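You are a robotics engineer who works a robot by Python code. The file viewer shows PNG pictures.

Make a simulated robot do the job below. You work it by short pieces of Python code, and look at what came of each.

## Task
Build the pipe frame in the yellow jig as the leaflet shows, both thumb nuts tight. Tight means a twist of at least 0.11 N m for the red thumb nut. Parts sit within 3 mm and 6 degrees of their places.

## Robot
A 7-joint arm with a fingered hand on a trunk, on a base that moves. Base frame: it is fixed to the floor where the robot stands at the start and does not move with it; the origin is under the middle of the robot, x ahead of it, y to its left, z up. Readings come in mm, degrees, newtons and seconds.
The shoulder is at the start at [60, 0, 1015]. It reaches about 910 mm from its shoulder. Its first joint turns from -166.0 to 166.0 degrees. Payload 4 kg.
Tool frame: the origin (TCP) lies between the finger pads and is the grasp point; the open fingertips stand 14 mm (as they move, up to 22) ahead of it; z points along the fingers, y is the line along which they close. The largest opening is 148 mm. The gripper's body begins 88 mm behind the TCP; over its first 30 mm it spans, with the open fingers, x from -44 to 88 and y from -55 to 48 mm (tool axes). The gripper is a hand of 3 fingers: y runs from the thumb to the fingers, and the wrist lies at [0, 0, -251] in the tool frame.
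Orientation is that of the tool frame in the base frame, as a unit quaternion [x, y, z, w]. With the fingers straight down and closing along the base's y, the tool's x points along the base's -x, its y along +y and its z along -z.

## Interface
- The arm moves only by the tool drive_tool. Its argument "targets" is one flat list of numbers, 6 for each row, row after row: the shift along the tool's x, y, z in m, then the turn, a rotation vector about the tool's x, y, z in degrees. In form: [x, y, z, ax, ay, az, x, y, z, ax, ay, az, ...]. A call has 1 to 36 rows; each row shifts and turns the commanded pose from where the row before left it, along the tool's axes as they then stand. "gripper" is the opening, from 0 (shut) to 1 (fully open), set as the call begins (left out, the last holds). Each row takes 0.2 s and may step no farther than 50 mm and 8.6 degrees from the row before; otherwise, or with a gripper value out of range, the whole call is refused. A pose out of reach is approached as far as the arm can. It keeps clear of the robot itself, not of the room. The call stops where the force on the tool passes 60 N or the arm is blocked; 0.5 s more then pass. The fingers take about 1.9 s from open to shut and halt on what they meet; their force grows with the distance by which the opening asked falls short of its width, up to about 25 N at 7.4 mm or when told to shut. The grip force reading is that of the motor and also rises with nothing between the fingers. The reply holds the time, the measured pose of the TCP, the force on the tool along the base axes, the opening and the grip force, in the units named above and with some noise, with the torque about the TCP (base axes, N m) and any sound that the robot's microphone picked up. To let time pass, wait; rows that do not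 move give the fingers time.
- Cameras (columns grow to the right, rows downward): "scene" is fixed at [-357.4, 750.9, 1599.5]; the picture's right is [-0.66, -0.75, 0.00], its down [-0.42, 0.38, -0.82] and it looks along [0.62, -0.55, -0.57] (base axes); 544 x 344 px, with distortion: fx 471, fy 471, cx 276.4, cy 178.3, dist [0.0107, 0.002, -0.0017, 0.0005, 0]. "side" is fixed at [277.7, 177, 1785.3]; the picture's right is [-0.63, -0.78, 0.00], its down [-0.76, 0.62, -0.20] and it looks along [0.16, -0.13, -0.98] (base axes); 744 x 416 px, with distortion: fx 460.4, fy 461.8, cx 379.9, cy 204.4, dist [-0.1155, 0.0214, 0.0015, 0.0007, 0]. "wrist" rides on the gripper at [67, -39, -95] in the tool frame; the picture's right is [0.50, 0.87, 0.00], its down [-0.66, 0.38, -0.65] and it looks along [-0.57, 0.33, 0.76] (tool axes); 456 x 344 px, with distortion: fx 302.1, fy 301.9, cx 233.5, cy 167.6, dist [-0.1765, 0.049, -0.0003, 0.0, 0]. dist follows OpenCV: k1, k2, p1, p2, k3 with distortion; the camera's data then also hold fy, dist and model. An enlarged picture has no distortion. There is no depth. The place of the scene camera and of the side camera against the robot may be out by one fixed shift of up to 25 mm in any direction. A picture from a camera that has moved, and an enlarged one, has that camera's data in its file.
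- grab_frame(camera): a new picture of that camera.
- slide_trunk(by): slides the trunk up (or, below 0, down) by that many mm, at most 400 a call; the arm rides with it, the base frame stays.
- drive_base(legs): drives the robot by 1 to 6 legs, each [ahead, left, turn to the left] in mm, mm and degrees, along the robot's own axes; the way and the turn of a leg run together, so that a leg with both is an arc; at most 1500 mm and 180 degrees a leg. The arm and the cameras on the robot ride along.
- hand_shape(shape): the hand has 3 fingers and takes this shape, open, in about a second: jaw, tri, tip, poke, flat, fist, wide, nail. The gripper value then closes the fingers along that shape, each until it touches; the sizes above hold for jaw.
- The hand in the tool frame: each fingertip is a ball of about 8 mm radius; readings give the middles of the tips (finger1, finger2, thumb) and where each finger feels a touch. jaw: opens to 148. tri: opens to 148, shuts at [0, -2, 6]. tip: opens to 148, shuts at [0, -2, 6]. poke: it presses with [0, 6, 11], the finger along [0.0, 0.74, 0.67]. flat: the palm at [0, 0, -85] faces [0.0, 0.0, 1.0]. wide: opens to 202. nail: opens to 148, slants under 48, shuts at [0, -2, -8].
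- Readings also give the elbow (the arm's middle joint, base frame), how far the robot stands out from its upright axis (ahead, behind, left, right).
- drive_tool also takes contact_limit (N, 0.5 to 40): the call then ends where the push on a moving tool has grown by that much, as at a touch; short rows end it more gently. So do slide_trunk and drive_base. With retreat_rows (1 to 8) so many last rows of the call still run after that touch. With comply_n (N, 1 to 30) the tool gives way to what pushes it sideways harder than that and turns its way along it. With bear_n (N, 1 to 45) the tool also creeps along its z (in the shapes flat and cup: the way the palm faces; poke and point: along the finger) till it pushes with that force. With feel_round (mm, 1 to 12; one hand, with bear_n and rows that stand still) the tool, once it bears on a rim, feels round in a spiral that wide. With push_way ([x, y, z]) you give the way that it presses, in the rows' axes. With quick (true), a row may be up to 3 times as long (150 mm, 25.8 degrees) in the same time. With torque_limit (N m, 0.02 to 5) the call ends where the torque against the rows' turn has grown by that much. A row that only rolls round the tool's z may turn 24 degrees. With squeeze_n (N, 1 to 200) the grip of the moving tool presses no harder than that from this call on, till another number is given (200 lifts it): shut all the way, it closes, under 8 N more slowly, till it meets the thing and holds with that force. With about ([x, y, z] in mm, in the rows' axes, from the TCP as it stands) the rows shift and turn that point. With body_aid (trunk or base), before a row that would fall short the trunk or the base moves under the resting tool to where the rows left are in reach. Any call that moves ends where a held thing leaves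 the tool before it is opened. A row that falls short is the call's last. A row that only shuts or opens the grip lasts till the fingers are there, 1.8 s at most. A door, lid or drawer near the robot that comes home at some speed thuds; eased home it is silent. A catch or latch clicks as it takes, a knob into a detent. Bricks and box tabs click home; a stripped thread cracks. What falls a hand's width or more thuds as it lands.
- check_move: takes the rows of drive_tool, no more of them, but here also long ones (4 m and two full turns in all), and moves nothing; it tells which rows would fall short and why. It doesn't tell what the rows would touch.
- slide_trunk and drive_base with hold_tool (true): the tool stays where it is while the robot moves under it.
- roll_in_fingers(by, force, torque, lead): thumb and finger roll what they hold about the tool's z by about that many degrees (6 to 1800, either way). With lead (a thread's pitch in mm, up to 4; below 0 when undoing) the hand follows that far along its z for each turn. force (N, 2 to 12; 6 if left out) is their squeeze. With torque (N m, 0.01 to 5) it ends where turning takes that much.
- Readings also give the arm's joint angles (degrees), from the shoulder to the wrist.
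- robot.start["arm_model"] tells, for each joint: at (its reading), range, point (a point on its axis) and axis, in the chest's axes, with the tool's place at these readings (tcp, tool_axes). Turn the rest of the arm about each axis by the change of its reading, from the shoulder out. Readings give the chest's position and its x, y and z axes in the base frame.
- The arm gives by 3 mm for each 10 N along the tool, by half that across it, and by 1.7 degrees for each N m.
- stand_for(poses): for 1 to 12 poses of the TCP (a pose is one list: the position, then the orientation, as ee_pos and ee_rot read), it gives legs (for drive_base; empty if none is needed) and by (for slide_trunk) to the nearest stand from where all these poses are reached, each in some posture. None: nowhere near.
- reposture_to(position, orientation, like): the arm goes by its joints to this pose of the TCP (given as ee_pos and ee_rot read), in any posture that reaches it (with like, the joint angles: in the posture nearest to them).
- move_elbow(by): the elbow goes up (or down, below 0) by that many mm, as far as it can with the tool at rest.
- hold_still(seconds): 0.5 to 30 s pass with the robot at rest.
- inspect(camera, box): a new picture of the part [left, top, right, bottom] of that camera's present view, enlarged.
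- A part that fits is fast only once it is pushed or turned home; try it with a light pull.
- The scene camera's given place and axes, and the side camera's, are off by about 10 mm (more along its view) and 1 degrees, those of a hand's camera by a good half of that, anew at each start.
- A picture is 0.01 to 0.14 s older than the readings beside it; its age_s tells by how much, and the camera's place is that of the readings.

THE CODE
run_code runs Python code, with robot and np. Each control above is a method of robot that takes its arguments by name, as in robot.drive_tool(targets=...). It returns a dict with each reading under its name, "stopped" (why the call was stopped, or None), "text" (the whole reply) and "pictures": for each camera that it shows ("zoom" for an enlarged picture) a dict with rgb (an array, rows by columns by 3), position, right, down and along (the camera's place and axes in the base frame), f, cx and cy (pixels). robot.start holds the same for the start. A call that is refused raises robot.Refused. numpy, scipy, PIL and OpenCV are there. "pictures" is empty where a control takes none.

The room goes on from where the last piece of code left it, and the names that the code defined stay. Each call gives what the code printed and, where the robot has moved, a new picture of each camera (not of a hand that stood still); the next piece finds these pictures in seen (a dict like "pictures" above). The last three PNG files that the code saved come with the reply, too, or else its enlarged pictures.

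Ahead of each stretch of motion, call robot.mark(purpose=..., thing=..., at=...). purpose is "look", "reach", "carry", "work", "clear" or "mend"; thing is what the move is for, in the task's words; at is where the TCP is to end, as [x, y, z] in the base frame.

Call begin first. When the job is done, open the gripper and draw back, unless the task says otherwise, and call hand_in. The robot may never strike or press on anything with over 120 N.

Request:
begin()

```text
The code runs in /workdir/runs/start0.
t: 0.0
ee_pos: [374.4, -138.1, 1104.5]
ee_rot: [0.0, 1.0, 0.0, 0.0]
force: [-0.4, -0.6, 0.5]
ft_torque: [-0.02, 0.02, -0.06]
width: 148.0
grasp_force: 0.0
shape: jaw
fingertips: [[70.8, 41.4, 5.9], [-70.8, 40.8, 6.0], [0.2, -81.6, 6.8]]
joint angles: [-7.2, -3.5, -29.4, 99.0, -1.8, 84.1, -112.0]
elbow: [73.9, -16.0, 1352.2]
trunk travel left (down, up): [-450.0, 140.0]
robot x, y, heading: [1.9, 1.6, -0.1]
stands out: [457.0, 350.0, 329.0, 315.0]
chest position: [-0.5, -0.3, 1015.1]
chest axes: [[1.0, 0.0, 0.0], [0.0, 1.0, 0.0], [0.0, 0.0, 1.0]]
at 0 s; pictures: scene, wrist, side
```

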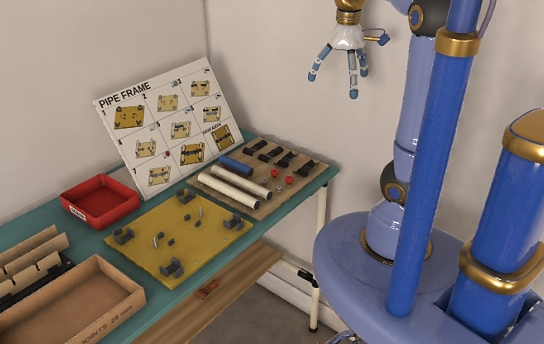

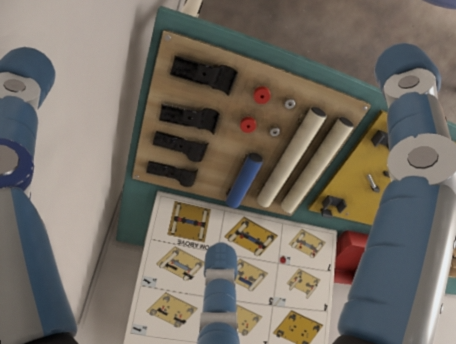

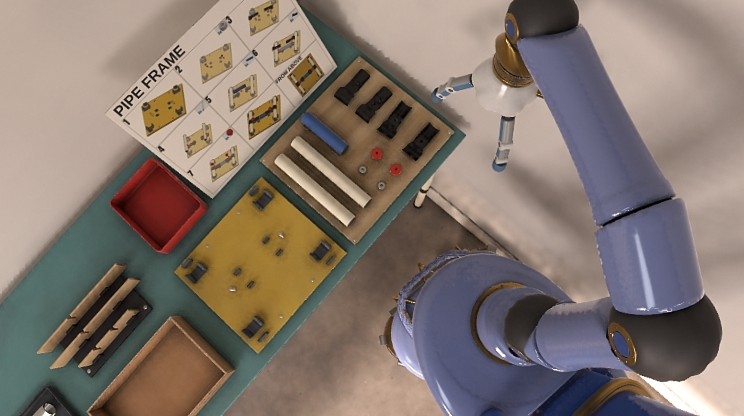

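```python
import numpy as np, cv2
from PIL import Image
print(robot.start.keys())
print(robot.start['arm_model'])
for k,v in robot.start['pictures'].items():
    print(k,{a:b for a,b in v.items() if a!='rgb'}, v['rgb'].shape)
r=robot.inspect(camera='scene',box=[85,50,255,205])
print(r['text'])
z=r['pictures']['zoom']; print(z['rgb'].shape,{a:b for a,b in z.items() if a!='rgb'})
r=robot.inspect(camera='side',box=[100,0,340,200])
r=robot.inspect(camera='wrist',box=[120,185,345,344])
```

```text
dict_keys(['stopped', 'text', 't', 'ee_pos', 'ee_rot', 'force', 'ft_torque', 'width', 'grasp_force', 'shape', 'fingertips', 'joint angles', 'elbow', 'trunk travel left (down, up)', 'robot x, y, heading', 'stands out', 'chest position', 'chest axes', 'pictures', 'arm_model'])
{'at': [-7.23, -3.54, -29.43, 99.03, -1.75, 84.06, -111.96], 'range': [[-164.0, 164.0], [-84.0, 118.0], [-147.0, 147.0], [2.0, 147.0], [-164.0, 164.0], [-115.0, 115.0], [-172.0, 172.0]], 'point': [[60.0, 0.0, -161.7], [60.0, 0.0, 0.2], [53.8, -0.8, 101.0], [73.1, -16.5, 338.1], [171.7, -57.4, 363.7], [374.5, -139.2, 340.9], [374.5, -139.2, 270.9]], 'axis': [[0.0, 0.0, -1.0], [-0.1259, 0.992, 0.0], [-0.0613, -0.0078, 0.9981], [0.3768, 0.9258, 0.0304], [0.9224, -0.372, -0.1035], [0.374, 0.9274, 0.0], [-0.0001, 0.0, -1.0]], 'slides': [False, False, False, False, False, False, False], 'tcp': [374.5, -139.2, 90.3], 'tool_axes': [[-1.0, 0.0001, 0.0001], [0.0001, 1.0, 0.0], [-0.0001, 0.0, -1.0]]}
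scene {'position': array([-357.4,  750.9, 1599.5]), 'right': array([-0.6624, -0.7491,  0.    ]), 'down': array([-0.4246,  0.3754, -0.8239]), 'along': array([ 0.6172, -0.5458, -0.5668]), 'f': 471.0, 'cx': 276.4, 'cy': 178.3, 'fy': 471.0, 'dist': array([ 0.0107,  0.002 , -0.0017,  0.0005,  0.    ]), 'model': 'radial', 'age_s': 0.109} (344, 544, 3)
wrist {'position': array([ 307.8, -178.8, 1197.9]), 'right': array([-0.4991,  0.8666, -0.0015]), 'down': array([0.6542, 0.3779, 0.6551]), 'along': array([ 0.5682,  0.3259, -0.7556]), 'f': 302.1, 'cx': 233.5, 'cy': 167.6, 'fy': 301.9, 'dist': array([-0.1765,  0.049 , -0.0003,  0.    ,  0.    ]), 'model': 'radial', 'age_s': 0.044} (344, 456, 3)
side {'position': array([ 277.7,  177. , 1785.3]), 'right': array([-0.6317, -0.7752,  0.    ]), 'down': array([-0.7592,  0.6187, -0.202 ]), 'along': array([ 0.1566, -0.1276, -0.9794]), 'f': 460.4, 'cx': 379.9, 'cy': 204.4, 'fy': 461.8, 'dist': array([-0.1155,  0.0214,  0.0015,  0.0007,  0.    ]), 'model': 'radial', 'age_s': 0.081} (416, 744, 3)
2.23 times; it has an f, cx and cy of its own
(346, 544, 3) {'position': array([-357.4,  750.9, 1599.5]), 'right': array([-0.6624, -0.7491,  0.    ]), 'down': array([-0.4246,  0.3754, -0.8239]), 'along': array([ 0.6172, -0.5458, -0.5668]), 'f': 1051.2, 'cx': 509.1, 'cy': 285.7, 'age_s': 0.109}
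at 0 s; pictures: 002_zoom.png, 003_zoom.png, 004_zoom.png
```

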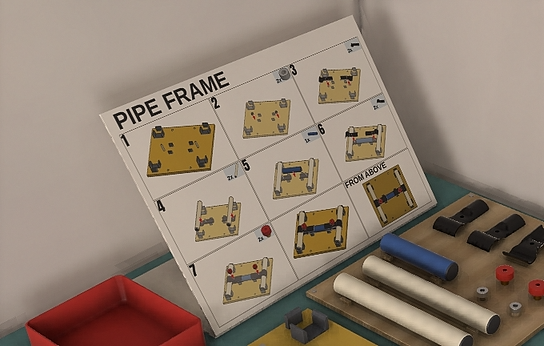

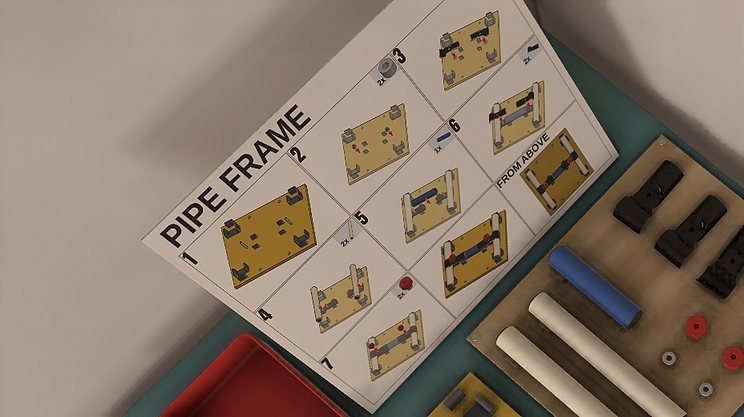

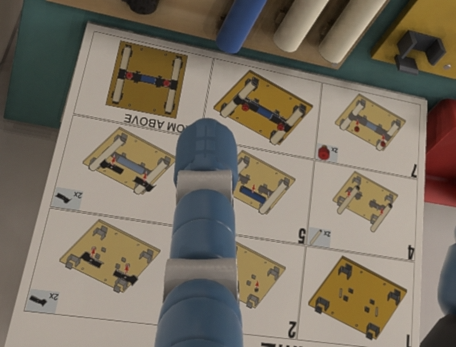

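```python
def zoom(cam,box,name=None,scale=1):
    r=robot.inspect(camera=cam,box=box)
    z=r['pictures']['zoom']
    if name:
        im=Image.fromarray(z['rgb'])
        if scale!=1: im=im.resize((int(im.width*scale),int(im.height*scale)),Image.LANCZOS)
        im.save(name)
    return z
zoom('scene',[105,82,195,139],'a.png',2)
zoom('scene',[155,58,235,110],'b.png',2)
zoom('scene',[125,115,215,172],'c.png',2)
```

```text
at 0 s; pictures: a.png, b.png, c.png
```

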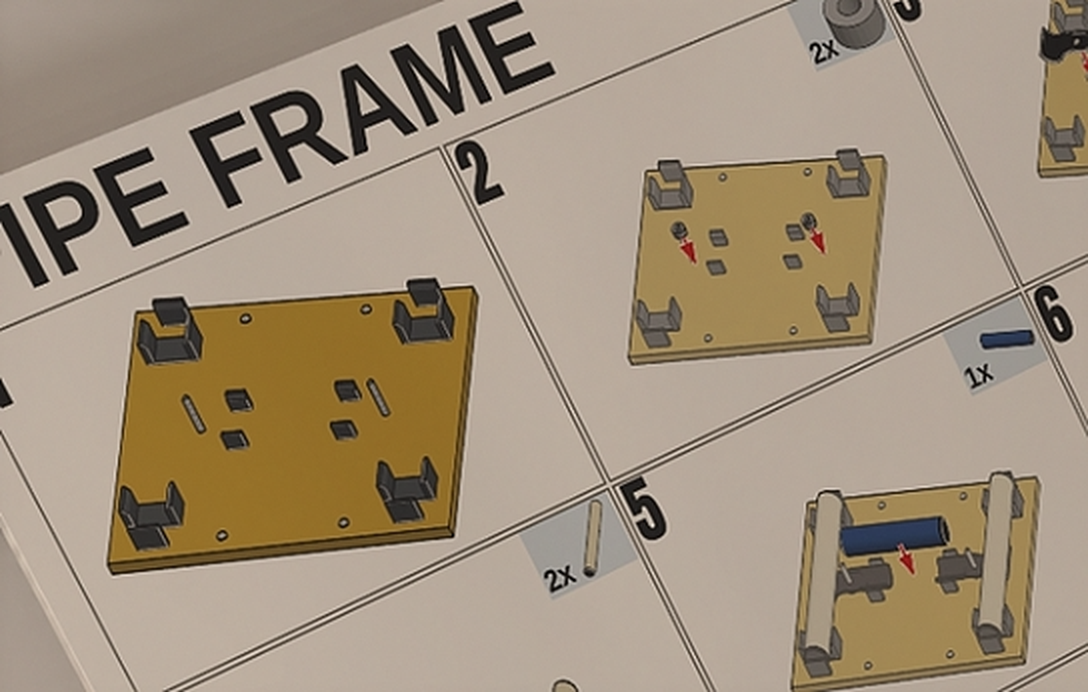

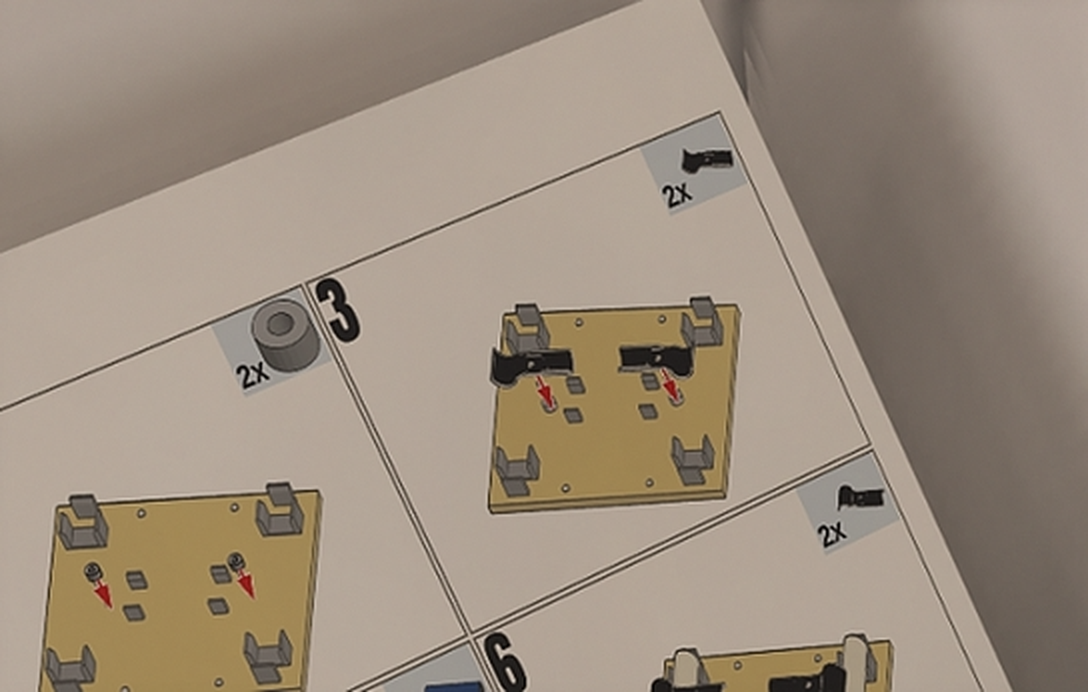

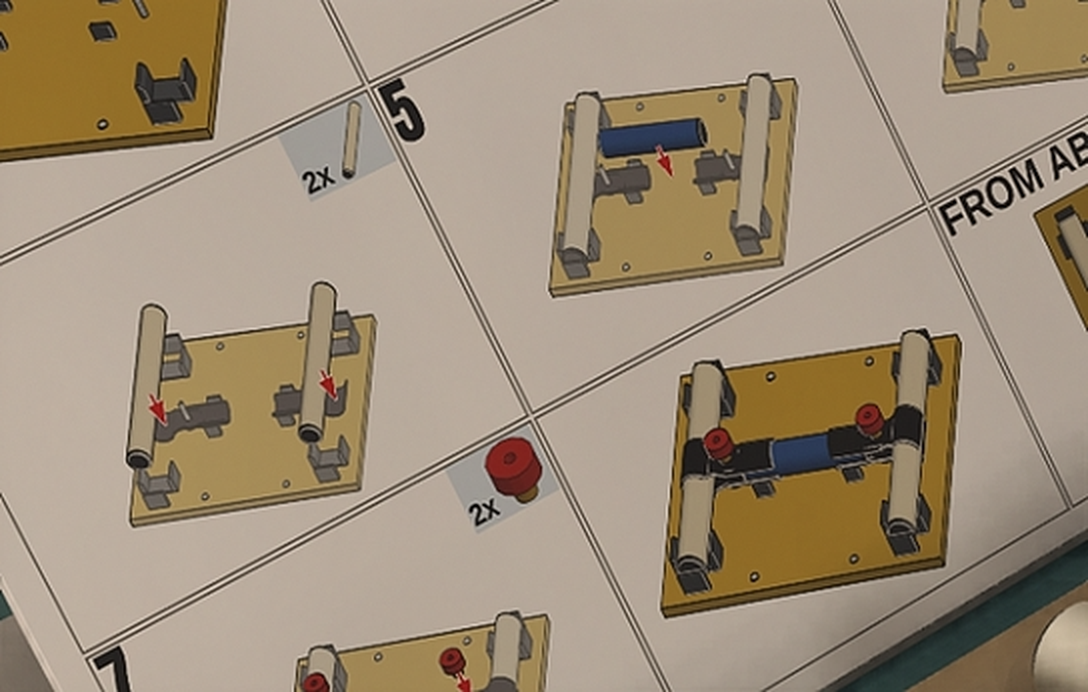

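```python
zoom('scene',[175,90,245,158],'a.png',2)
zoom('scene',[130,138,215,195],'b.png',2)
zoom('side',[235,15,335,140],'c.png',2)
```

```text
at 0 s; pictures: a.png, b.png, c.png
```

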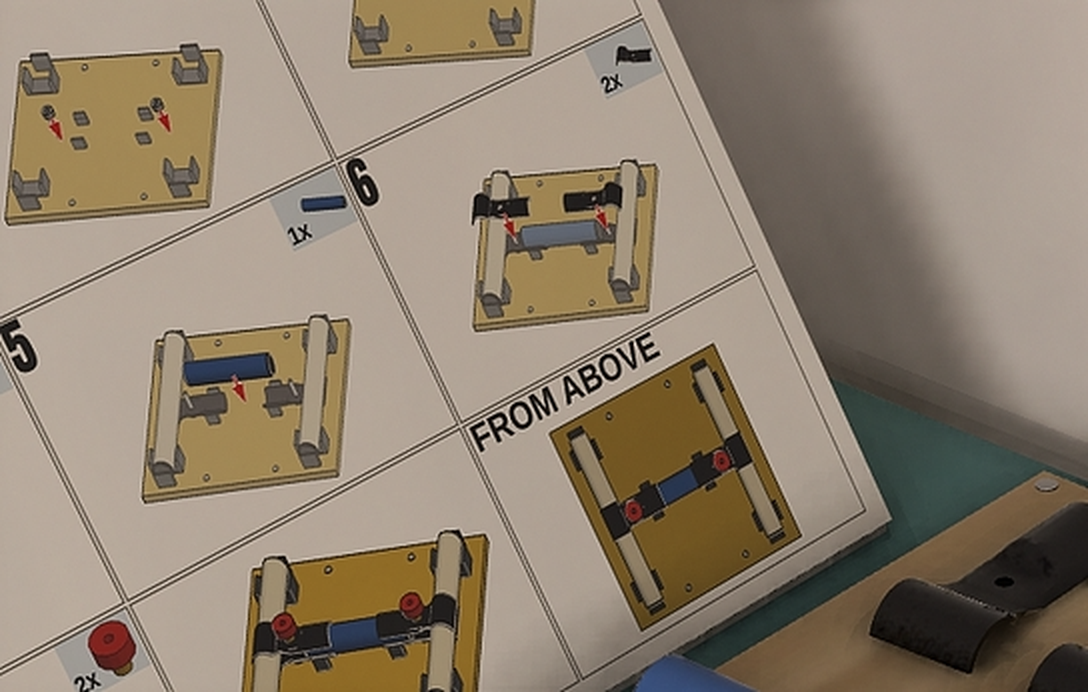

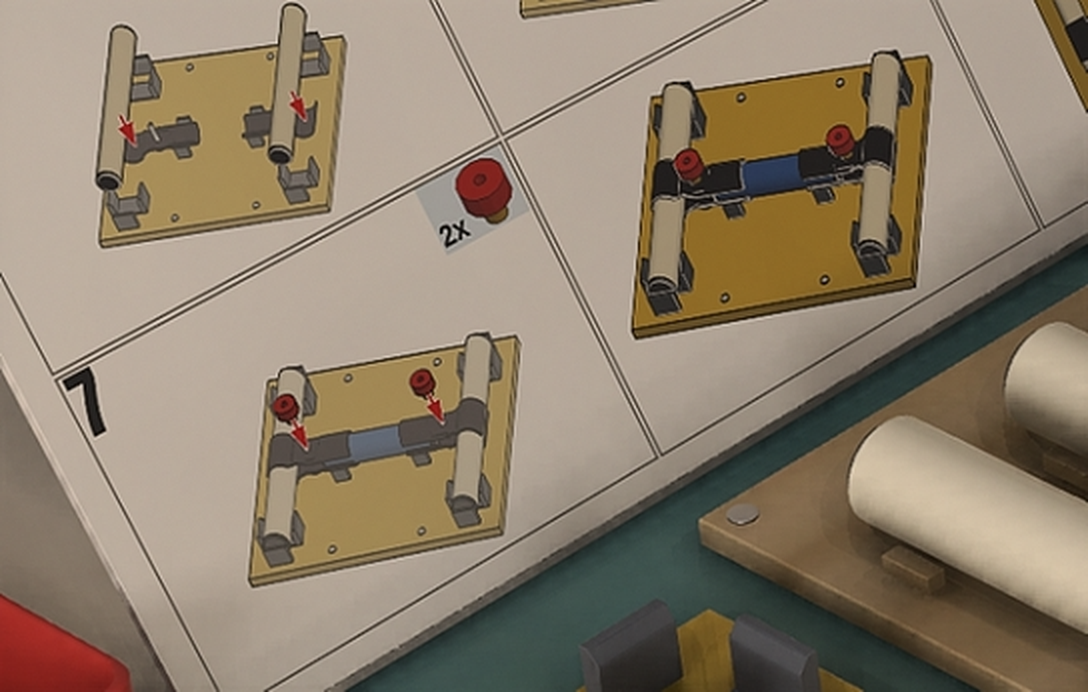

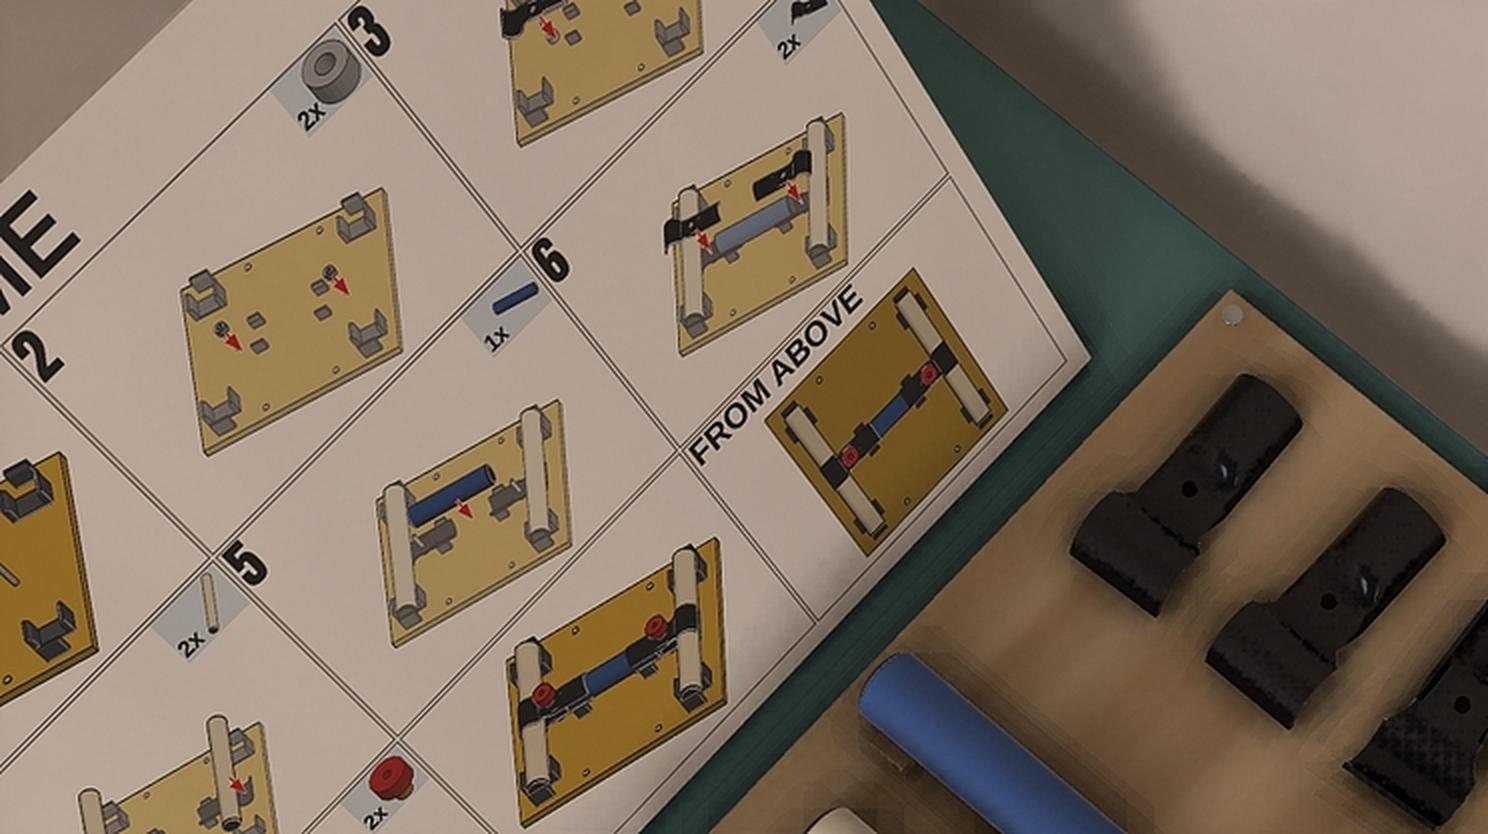

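```python
zoom('scene',[230,130,335,200],'a.png',2)
zoom('side',[320,55,460,205],'b.png',2)
zoom('wrist',[135,40,305,195],'c.png',2)
```

```text
at 0 s; pictures: a.png, b.png, c.png
```

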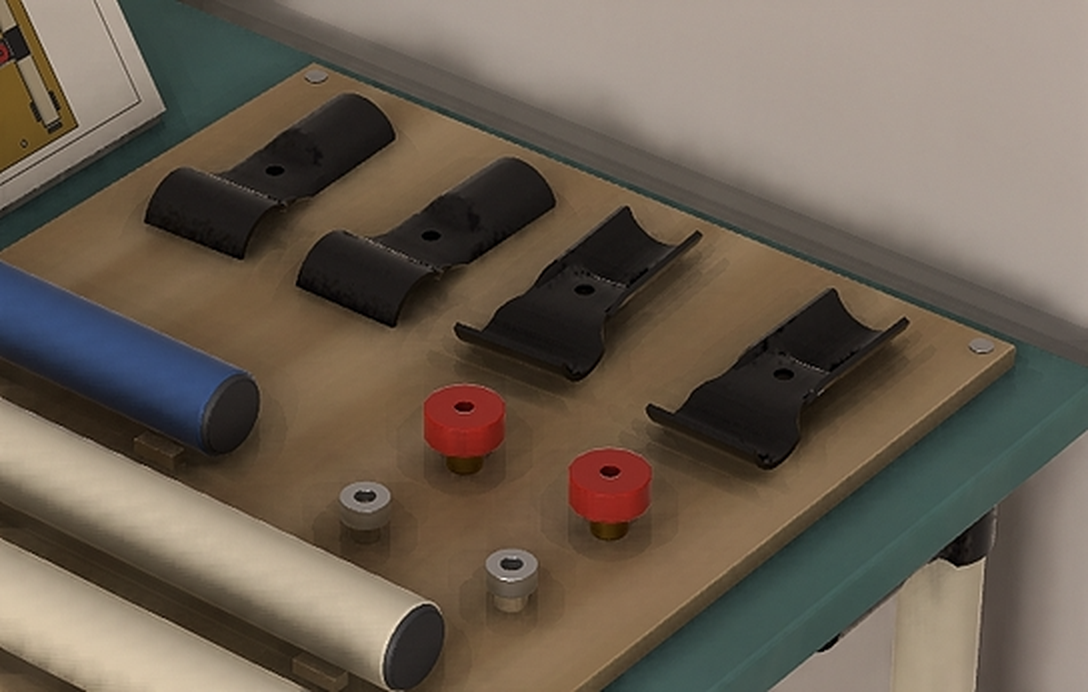

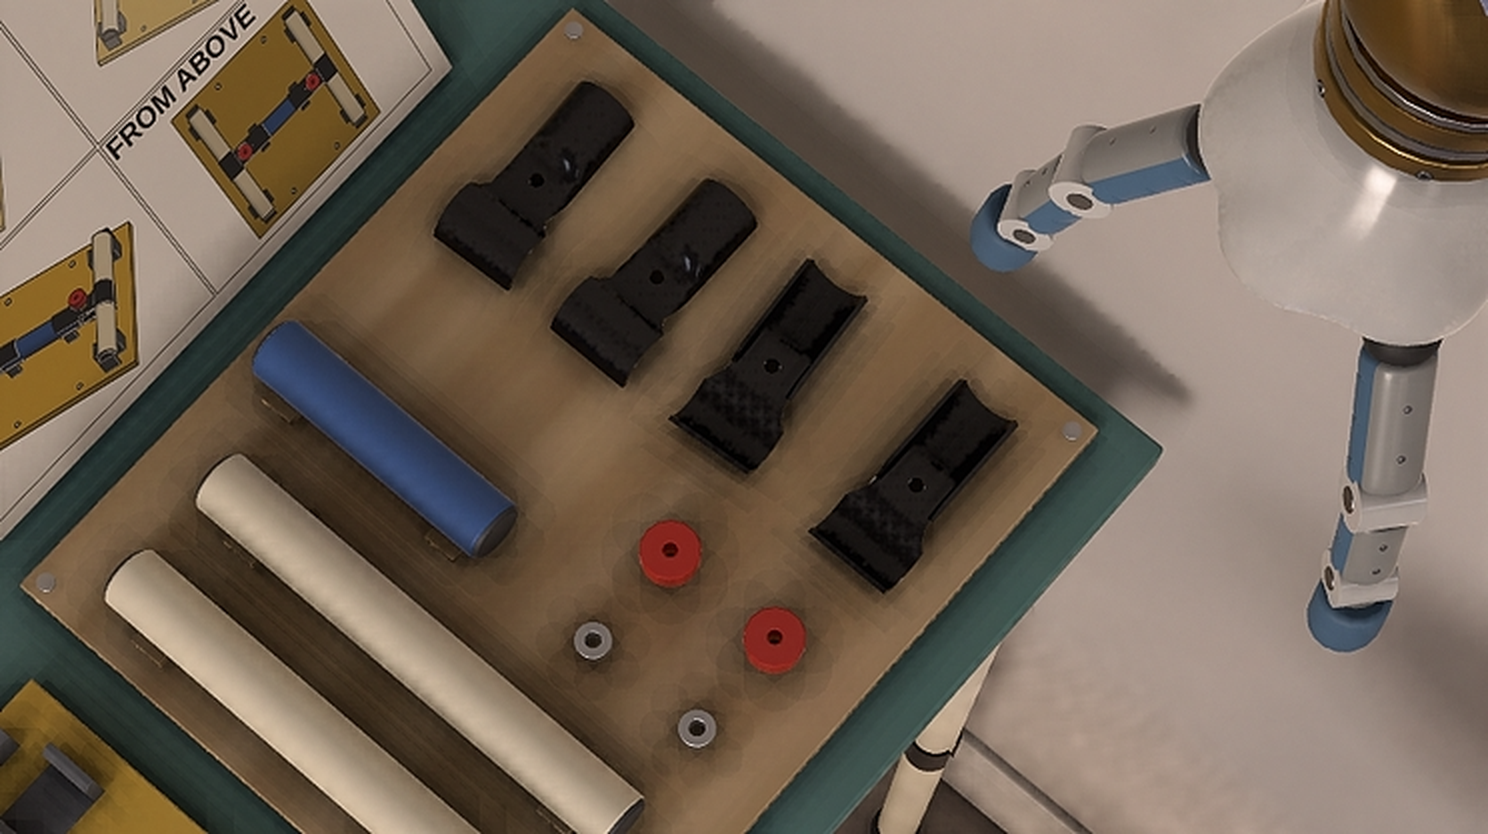

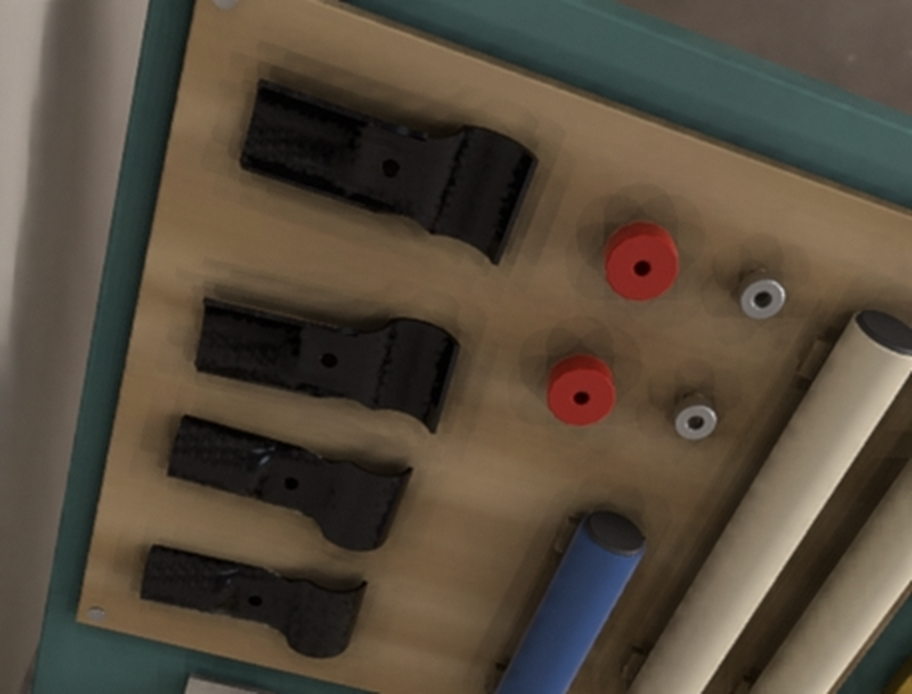

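```python
zoom('scene',[100,180,260,295],'a.png',2)
zoom('side',[170,170,355,360],'b.png',2)
zoom('scene',[180,140,290,225],'c.png',2)
```

```text
at 0 s; pictures: a.png, b.png, c.png
```

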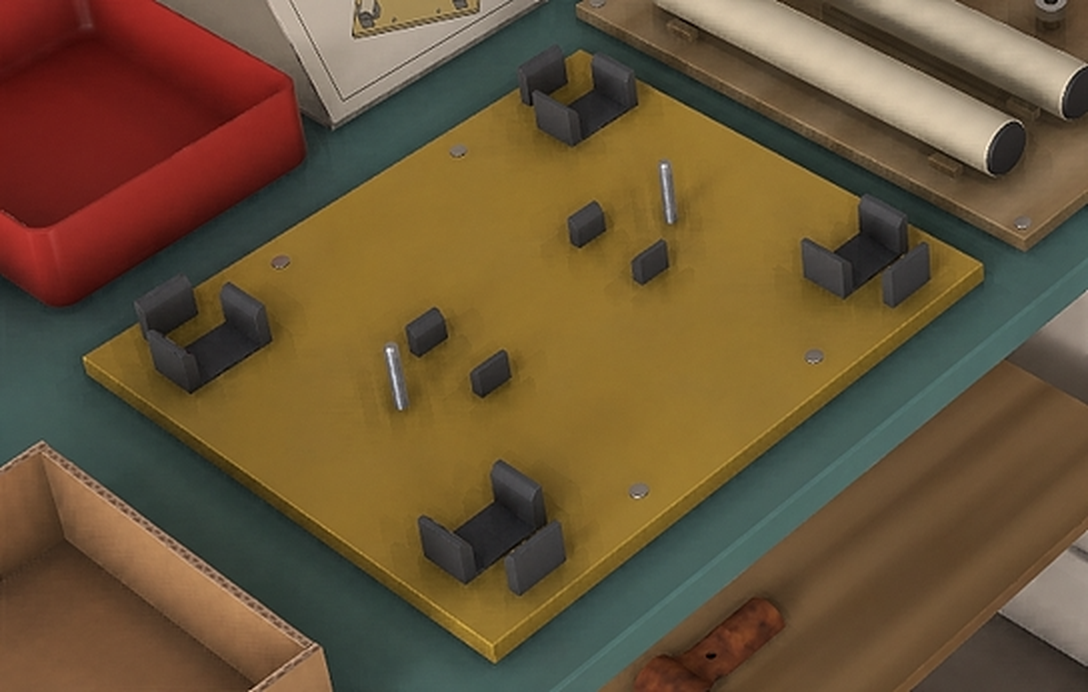

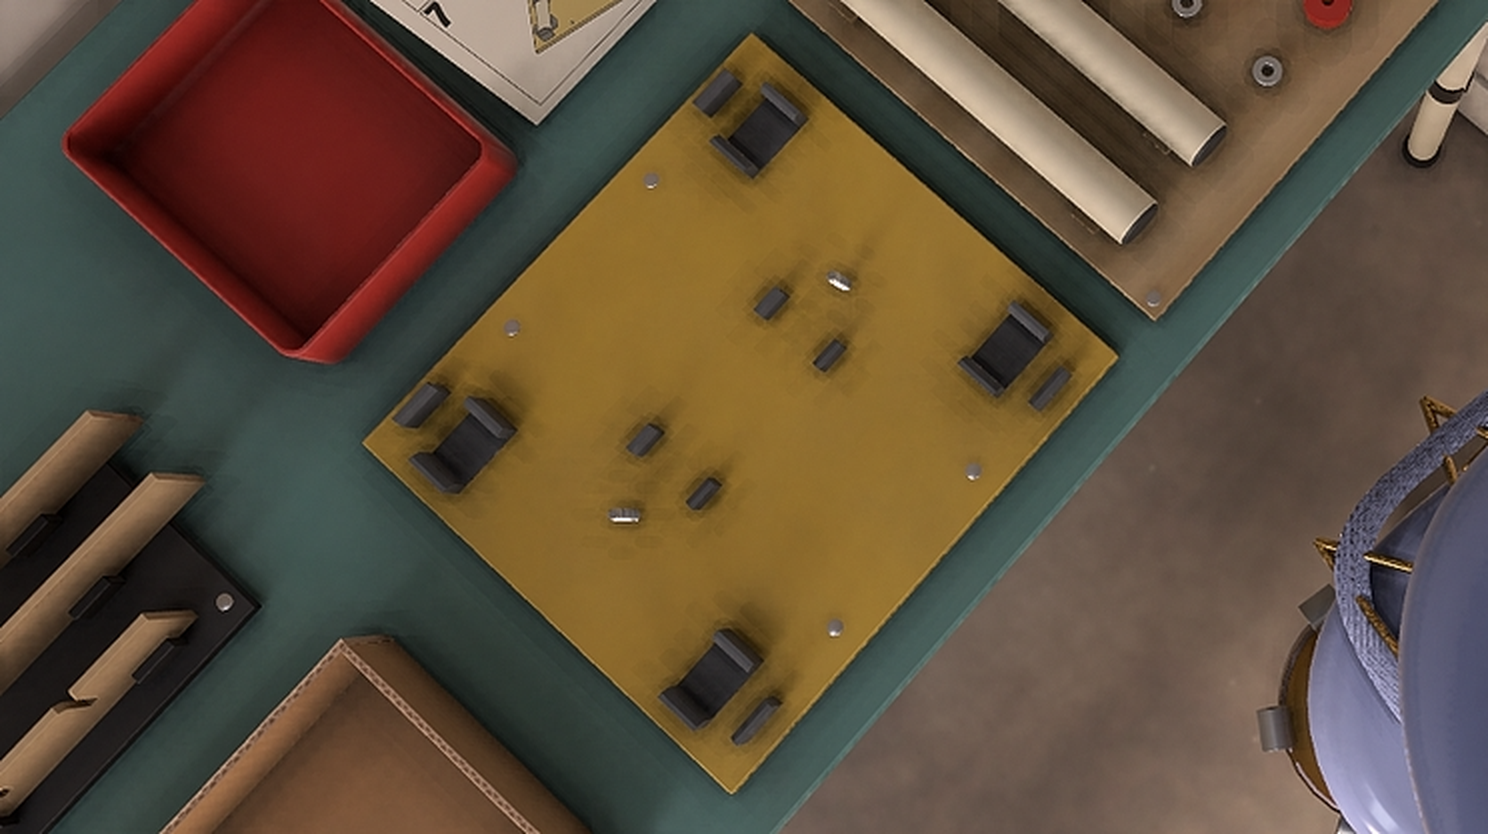

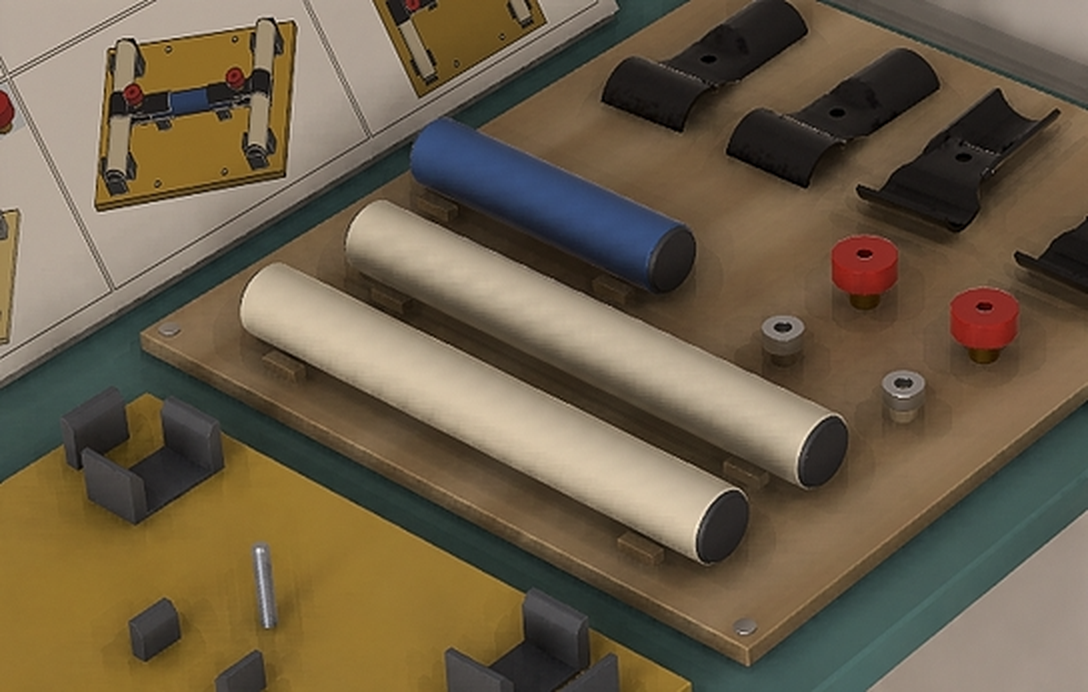

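```python
from scipy.spatial.transform import Rotation as Rot
from scipy.optimize import least_squares
import pickle
np.set_printoptions(precision=2,suppress=True,linewidth=160)
def camR(p):
    M=np.array([p['right'],p['down'],p['along']],float).T
    U,_,Vt=np.linalg.svd(M); return U@Vt
def proj(p,P):
    P=np.atleast_2d(P).astype(float)
    X=(P-p['position'])@camR(p)
    x=X[:,0]/X[:,2]; y=X[:,1]/X[:,2]
    if 'dist' in p and p['dist'] is not None:
        k1,k2,p1,p2,k3=p['dist']; r2=x*x+y*y; s=1+k1*r2+k2*r2*r2+k3*r2**3
        x,y=x*s+2*p1*x*y+p2*(r2+2*x*x), y*s+p1*(r2+2*y*y)+2*p2*x*y
    return np.c_[p['f']*x+p['cx'],p.get('fy',p['f'])*y+p['cy']]
def norm_xy(p,u,v):
    if 'dist' in p and p['dist'] is not None:
        K=np.array([[p['f'],0,p['cx']],[0,p.get('fy',p['f']),p['cy']],[0,0,1.]])
        q=cv2.undistortPointsIter(np.array([[[u,v]]],float),K,np.array(p['dist'],float),None,None,(3,100,1e-9))[0,0]
        return q
    return np.array([(u-p['cx'])/p['f'],(v-p['cy'])/p.get('fy',p['f'])])
def ray(p,u,v):
    x,y=norm_xy(p,u,v); d=camR(p)@np.array([x,y,1.]); return np.array(p['position'],float),d/np.linalg.norm(d)
def tri(rays):
    A=np.zeros((3,3));b=np.zeros(3)
    for o,d in rays:
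        M=np.eye(3)-np.outer(d,d);A+=M;b+=M@o
    P=np.linalg.solve(A,b)
    return P,[float(np.linalg.norm(np.cross(P-o,d))) for o,d in rays]
def onz(p,u,v,z):
    o,d=ray(p,u,v); return o+d*(z-o[2])/d[2]
S=robot.start['pictures']
rough={'nutA':((289,178),(396,169.5),(262.5,96)),'nutB':((274.5,171.5),(377,153.5),(247.5,126)),
'spA':((279,187.5),(382,185.5),(289.5,104)),'spB':((264.5,180.5),(362.5,170),(275,132)),
'studR':((200.5,207),(281,235),None),'studL':((154,238.5),(231,290),None)}
for k,v in rough.items():
    rs=[ray(S[c],*uv) for c,uv in zip(('scene','side','wrist'),v) if uv]
    print(k,tri(rs), tri(rs[:2])[0])
print(robot.start['text'])
import time
```

```text
nutA (array([471.02, -34.51, 807.33]), [7.348218525936476, 7.108142173789848, 9.762172999172233]) [468.42 -25.97 820.96]
nutB (array([526.79, -25.75, 805.79]), [7.642930014532345, 7.238143634754126, 9.480903159511312]) [522.67 -17.04 820.68]
spA (array([464.52,  11.12, 798.18]), [7.161815609002547, 6.84905486653827, 9.262612075410315]) [461.79  18.85 811.74]
spB (array([518.68,  21.58, 798.45]), [7.77862045095812, 7.790076163122322, 9.881677440573625]) [514.85  29.55 813.62]
studR (array([508.89, 253.51, 834.93]), [1.502860531838172, 1.502860531838294]) [508.89 253.51 834.93]
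studL (array([484.79, 404.78, 830.3 ]), [1.1687631645927907, 1.168763164592824]) [484.79 404.78 830.3 ]
t: 0.0
ee_pos: [374.4, -138.1, 1104.5]
ee_rot: [0.0, 1.0, 0.0, 0.0]
force: [-0.4, -0.6, 0.5]
ft_torque: [-0.02, 0.02, -0.06]
width: 148.0
grasp_force: 0.0
shape: jaw
fingertips: [[70.8, 41.4, 5.9], [-70.8, 40.8, 6.0], [0.2, -81.6, 6.8]]
joint angles: [-7.2, -3.5, -29.4, 99.0, -1.8, 84.1, -112.0]
elbow: [73.9, -16.0, 1352.2]
trunk travel left (down, up): [-450.0, 140.0]
robot x, y, heading: [1.9, 1.6, -0.1]
stands out: [457.0, 350.0, 329.0, 315.0]
chest position: [-0.5, -0.3, 1015.1]
chest axes: [[1.0, 0.0, 0.0], [0.0, 1.0, 0.0], [0.0, 0.0, 1.0]]
at 0 s; pictures: none, as the robot has not moved
```

```python
SZ={'scene':(544,344),'side':(744,416),'wrist':(456,344)}
def zoom_at(cam,uv,mag=6):
    W,H=SZ[cam]; w,h=W/mag,H/mag
    l=min(max(uv[0]-w/2,0),W-w); t=min(max(uv[1]-h/2,0),H-h)
    return robot.inspect(camera=cam,box=[int(round(l)),int(round(t)),int(round(l+w)),int(round(t+h))])['pictures']['zoom']
def crop(p,c,half,sc,gamma=1.0,ticks=10,marks=None,label=None):
    c=np.round(c).astype(int); x0,y0=c[0]-half,c[1]-half
    M=np.array([[sc,0,-x0*sc+(sc-1)/2],[0,sc,-y0*sc+(sc-1)/2]],float)
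    im=cv2.warpAffine(p['rgb'],M,(2*half*sc,2*half*sc),flags=cv2.INTER_CUBIC)
    if gamma!=1: im=(255*(im/255.)**gamma).astype(np.uint8)
    im=np.ascontiguousarray(im)
    if ticks:
        for x in range((x0//ticks+1)*ticks,x0+2*half,ticks):
            X=int((x-x0)*sc+(sc-1)/2); cv2.line(im,(X,0),(X,6),(0,255,0),1)
            if (x//ticks)%2==0: cv2.putText(im,str(x),(X-12,18),0,0.35,(0,255,0),1)
        for y in range((y0//ticks+1)*ticks,y0+2*half,ticks):
            Y=int((y-y0)*sc+(sc-1)/2); cv2.line(im,(0,Y),(6,Y),(0,255,0),1)
            if (y//ticks)%2==0: cv2.putText(im,str(y),(8,Y+4),0,0.35,(0,255,0),1)
    if marks is not None:
        for m in np.atleast_2d(marks):
            X=(m[0]-x0)*sc+(sc-1)/2;Y=(m[1]-y0)*sc+(sc-1)/2
            cv2.circle(im,(int(X*16),int(Y*16)),20,(0,255,255),-1,cv2.LINE_AA,4)
    if label: cv2.putText(im,label,(30,im.shape[0]-8),0,0.45,(255,255,0),1)
    return im
def montage(ims,n,name):
    h=max(i.shape[0] for i in ims);w=max(i.shape[1] for i in ims)
    rows=(len(ims)+n-1)//n; M=np.zeros((rows*h,n*w,3),np.uint8)
    for k,i in enumerate(ims): M[(k//n)*h:(k//n)*h+i.shape[0],(k%n)*w:(k%n)*w+i.shape[1]]=i
    Image.fromarray(M).save(name)
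# build whole-scene 6x mosaics (virtual pinhole) by tiles
def mosaic(cam,box,mag=6,reps=1):
    W,H=SZ[cam]; w,h=W/mag,H/mag
    tiles=[]
    xs=np.linspace(box[0]+w/2,box[2]-w/2,max(1,int(np.ceil((box[2]-box[0])/(w*0.8)))))
    ys=np.linspace(box[1]+h/2,box[3]-h/2,max(1,int(np.ceil((box[3]-box[1])/(h*0.8)))))
    for y in ys:
        for x in xs:
            for _ in range(reps): tiles.append(zoom_at(cam,(x,y),mag))
    f=np.median([t['f'] for t in tiles])
    ext=np.array([[(-t['cx'])/t['f'],(-t['cy'])/t['f'],(W-1-t['cx'])/t['f'],(t['rgb'].shape[0]-1-t['cy'])/t['f']] for t in tiles])
    cx=-np.floor(ext[:,0].min()*f);cy=-np.floor(ext[:,1].min()*f)
    WW=int(ext[:,2].max()*f+cx)+1;HH=int(ext[:,3].max()*f+cy)+1
    acc=np.zeros((HH,WW,3),np.float32);ws=np.zeros((HH,WW),np.float32)
    for t in tiles:
        s=f/t['f'];M=np.array([[s,0,cx-s*t['cx']],[0,s,cy-s*t['cy']]])
        hh,ww=t['rgb'].shape[:2]
        wt=np.outer(np.minimum(np.arange(hh),np.arange(hh)[::-1]).clip(0,30),np.minimum(np.arange(ww),np.arange(ww)[::-1]).clip(0,30)).astype(np.float32)
        wt=cv2.warpAffine(wt,M,(WW,HH));acc+=cv2.warpAffine(t['rgb'].astype(np.float32),M,(WW,HH),flags=cv2.INTER_CUBIC,borderMode=cv2.BORDER_REPLICATE)*wt[...,None];ws+=wt
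    out={k:tiles[0][k] for k in ('position','right','down','along')}
    out.update(rgb=(acc/np.maximum(ws,1e-6)[...,None]).clip(0,255).astype(np.uint8),f=f,cx=cx,cy=cy)
    return out
t0=time.time()
z=zoom_at('side',(396,169)); print({a:b for a,b in z.items() if a!='rgb'},z['rgb'].shape,time.time()-t0)
M0={}
M0['side']=mosaic('side',[165,45,470,365]); M0['scene']=mosaic('scene',[95,125,345,295]); 
print(time.time()-t0)
for k in M0: print(M0[k]['rgb'].shape,M0[k]['f'],M0[k]['cx'],M0[k]['cy']); Image.fromarray(M0[k]['rgb']).save(k+'0.png')
print(robot.grab_frame(camera='side')['text'])
```

```text
{'position': array([ 277.7,  177. , 1785.3]), 'right': array([-0.63, -0.78,  0.  ]), 'down': array([-0.76,  0.62, -0.2 ]), 'along': array([ 0.16, -0.13, -0.98]), 'f': 2729.2, 'cx': 275.9, 'cy': 419.0, 'age_s': 0.081} (417, 744, 3) 1.2559595108032227
44.066256523132324
(1945, 1858, 3) 2694.55 1317.0 972.0
(1022, 1494, 3) 2816.9 1084.0 321.0
taken
at 0 s; pictures: side0.png, scene0.png
```

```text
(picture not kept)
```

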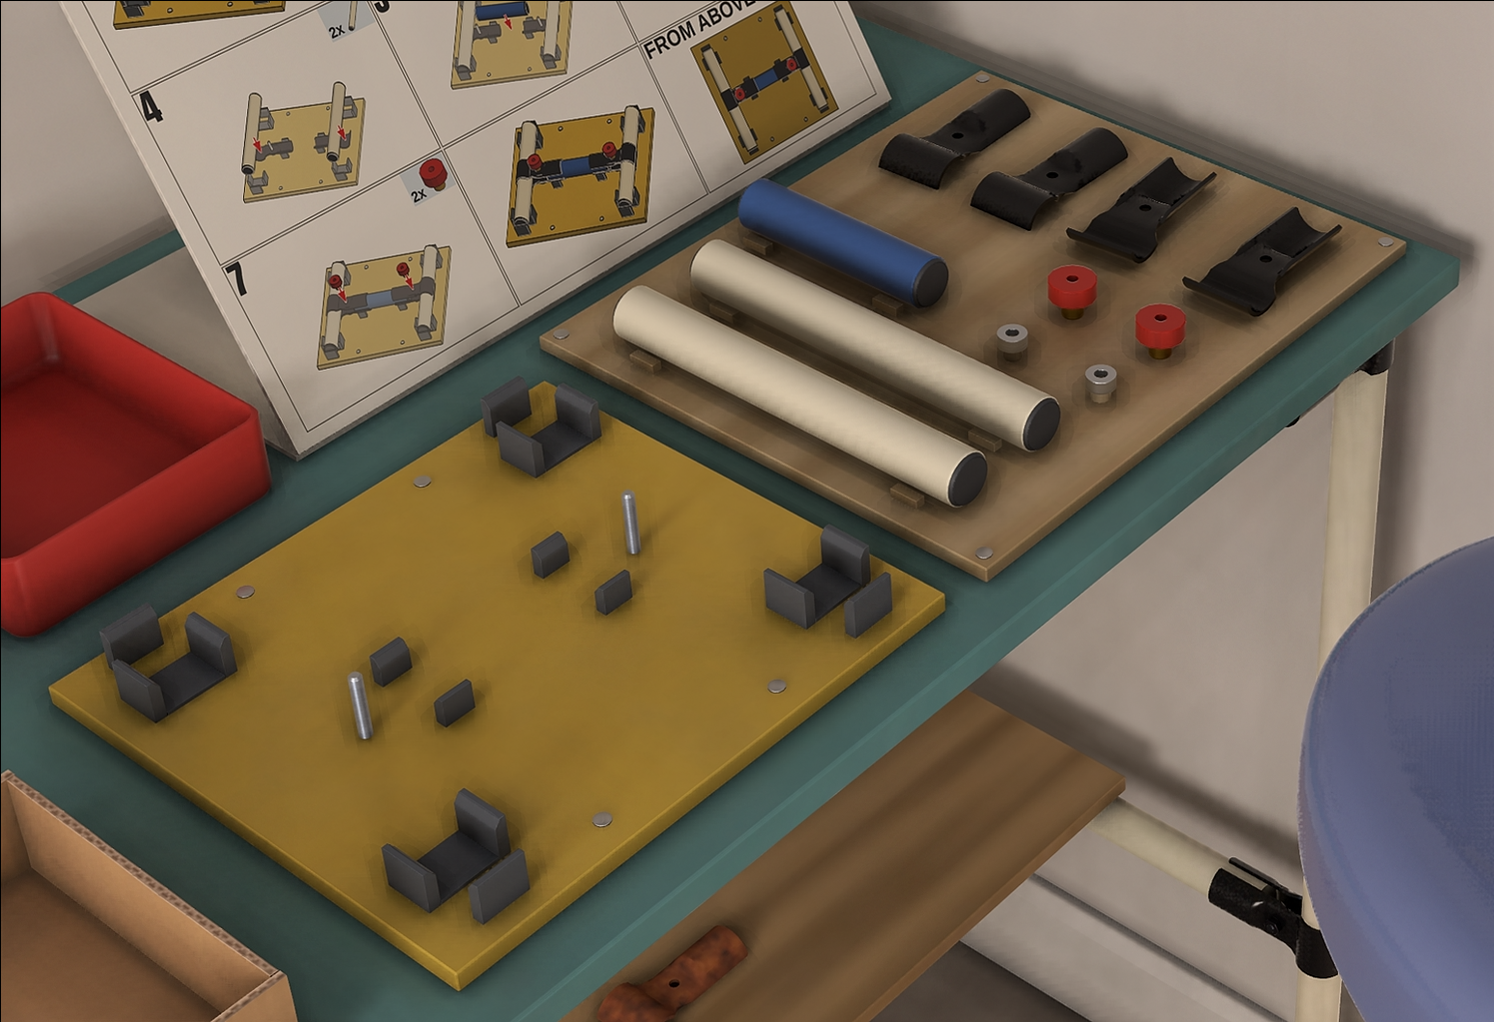

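```python
F={'side':dict(T1=(1195,117),T2=(1727,545),T3=(631,706),T4=(1170,1175),J1=(478,1012),J2=(286,1216),J3=(922,1413),J4=(731,1628),U2=(1156,277),U1=(1284,381),L2=(1406,476),L1=(1561,603),nutB=(1298,672),nutA=(1410,765),spB=(1216,768),spA=(1327,862),sRt=(729,1146),sRb=(746,1158),sLt=(427,1474),sLb=(455,1474)),
'scene':dict(T1=(982,77),T2=(1386,241),T3=(561,333),T4=(984,552),J1=(422,481),J2=(245,591),J3=(777,686),J4=(602,819),U2=(958,135),U1=(1053,175),L2=(1145,208),L1=(1267,259),nutB=(1072,278),nutA=(1160,317),spB=(1012,333),spA=(1101,374),sRt=(628,493),sRb=(633,551),sLt=(355,675),sLb=(365,736))}
for c in F:
    montage([crop(M0[c],np.array(uv),22,6,0.5 if k[0] in 'UL' else 1,marks=uv,label=k) for k,uv in F[c].items()],5,c+'_f.png')
M0['wrist']=mosaic('wrist',[125,15,400,230],mag=4)
Image.fromarray(M0['wrist']['rgb']).save('w0.png')
```

```text
at 0 s; pictures: side_f.png, scene_f.png, w0.png
```

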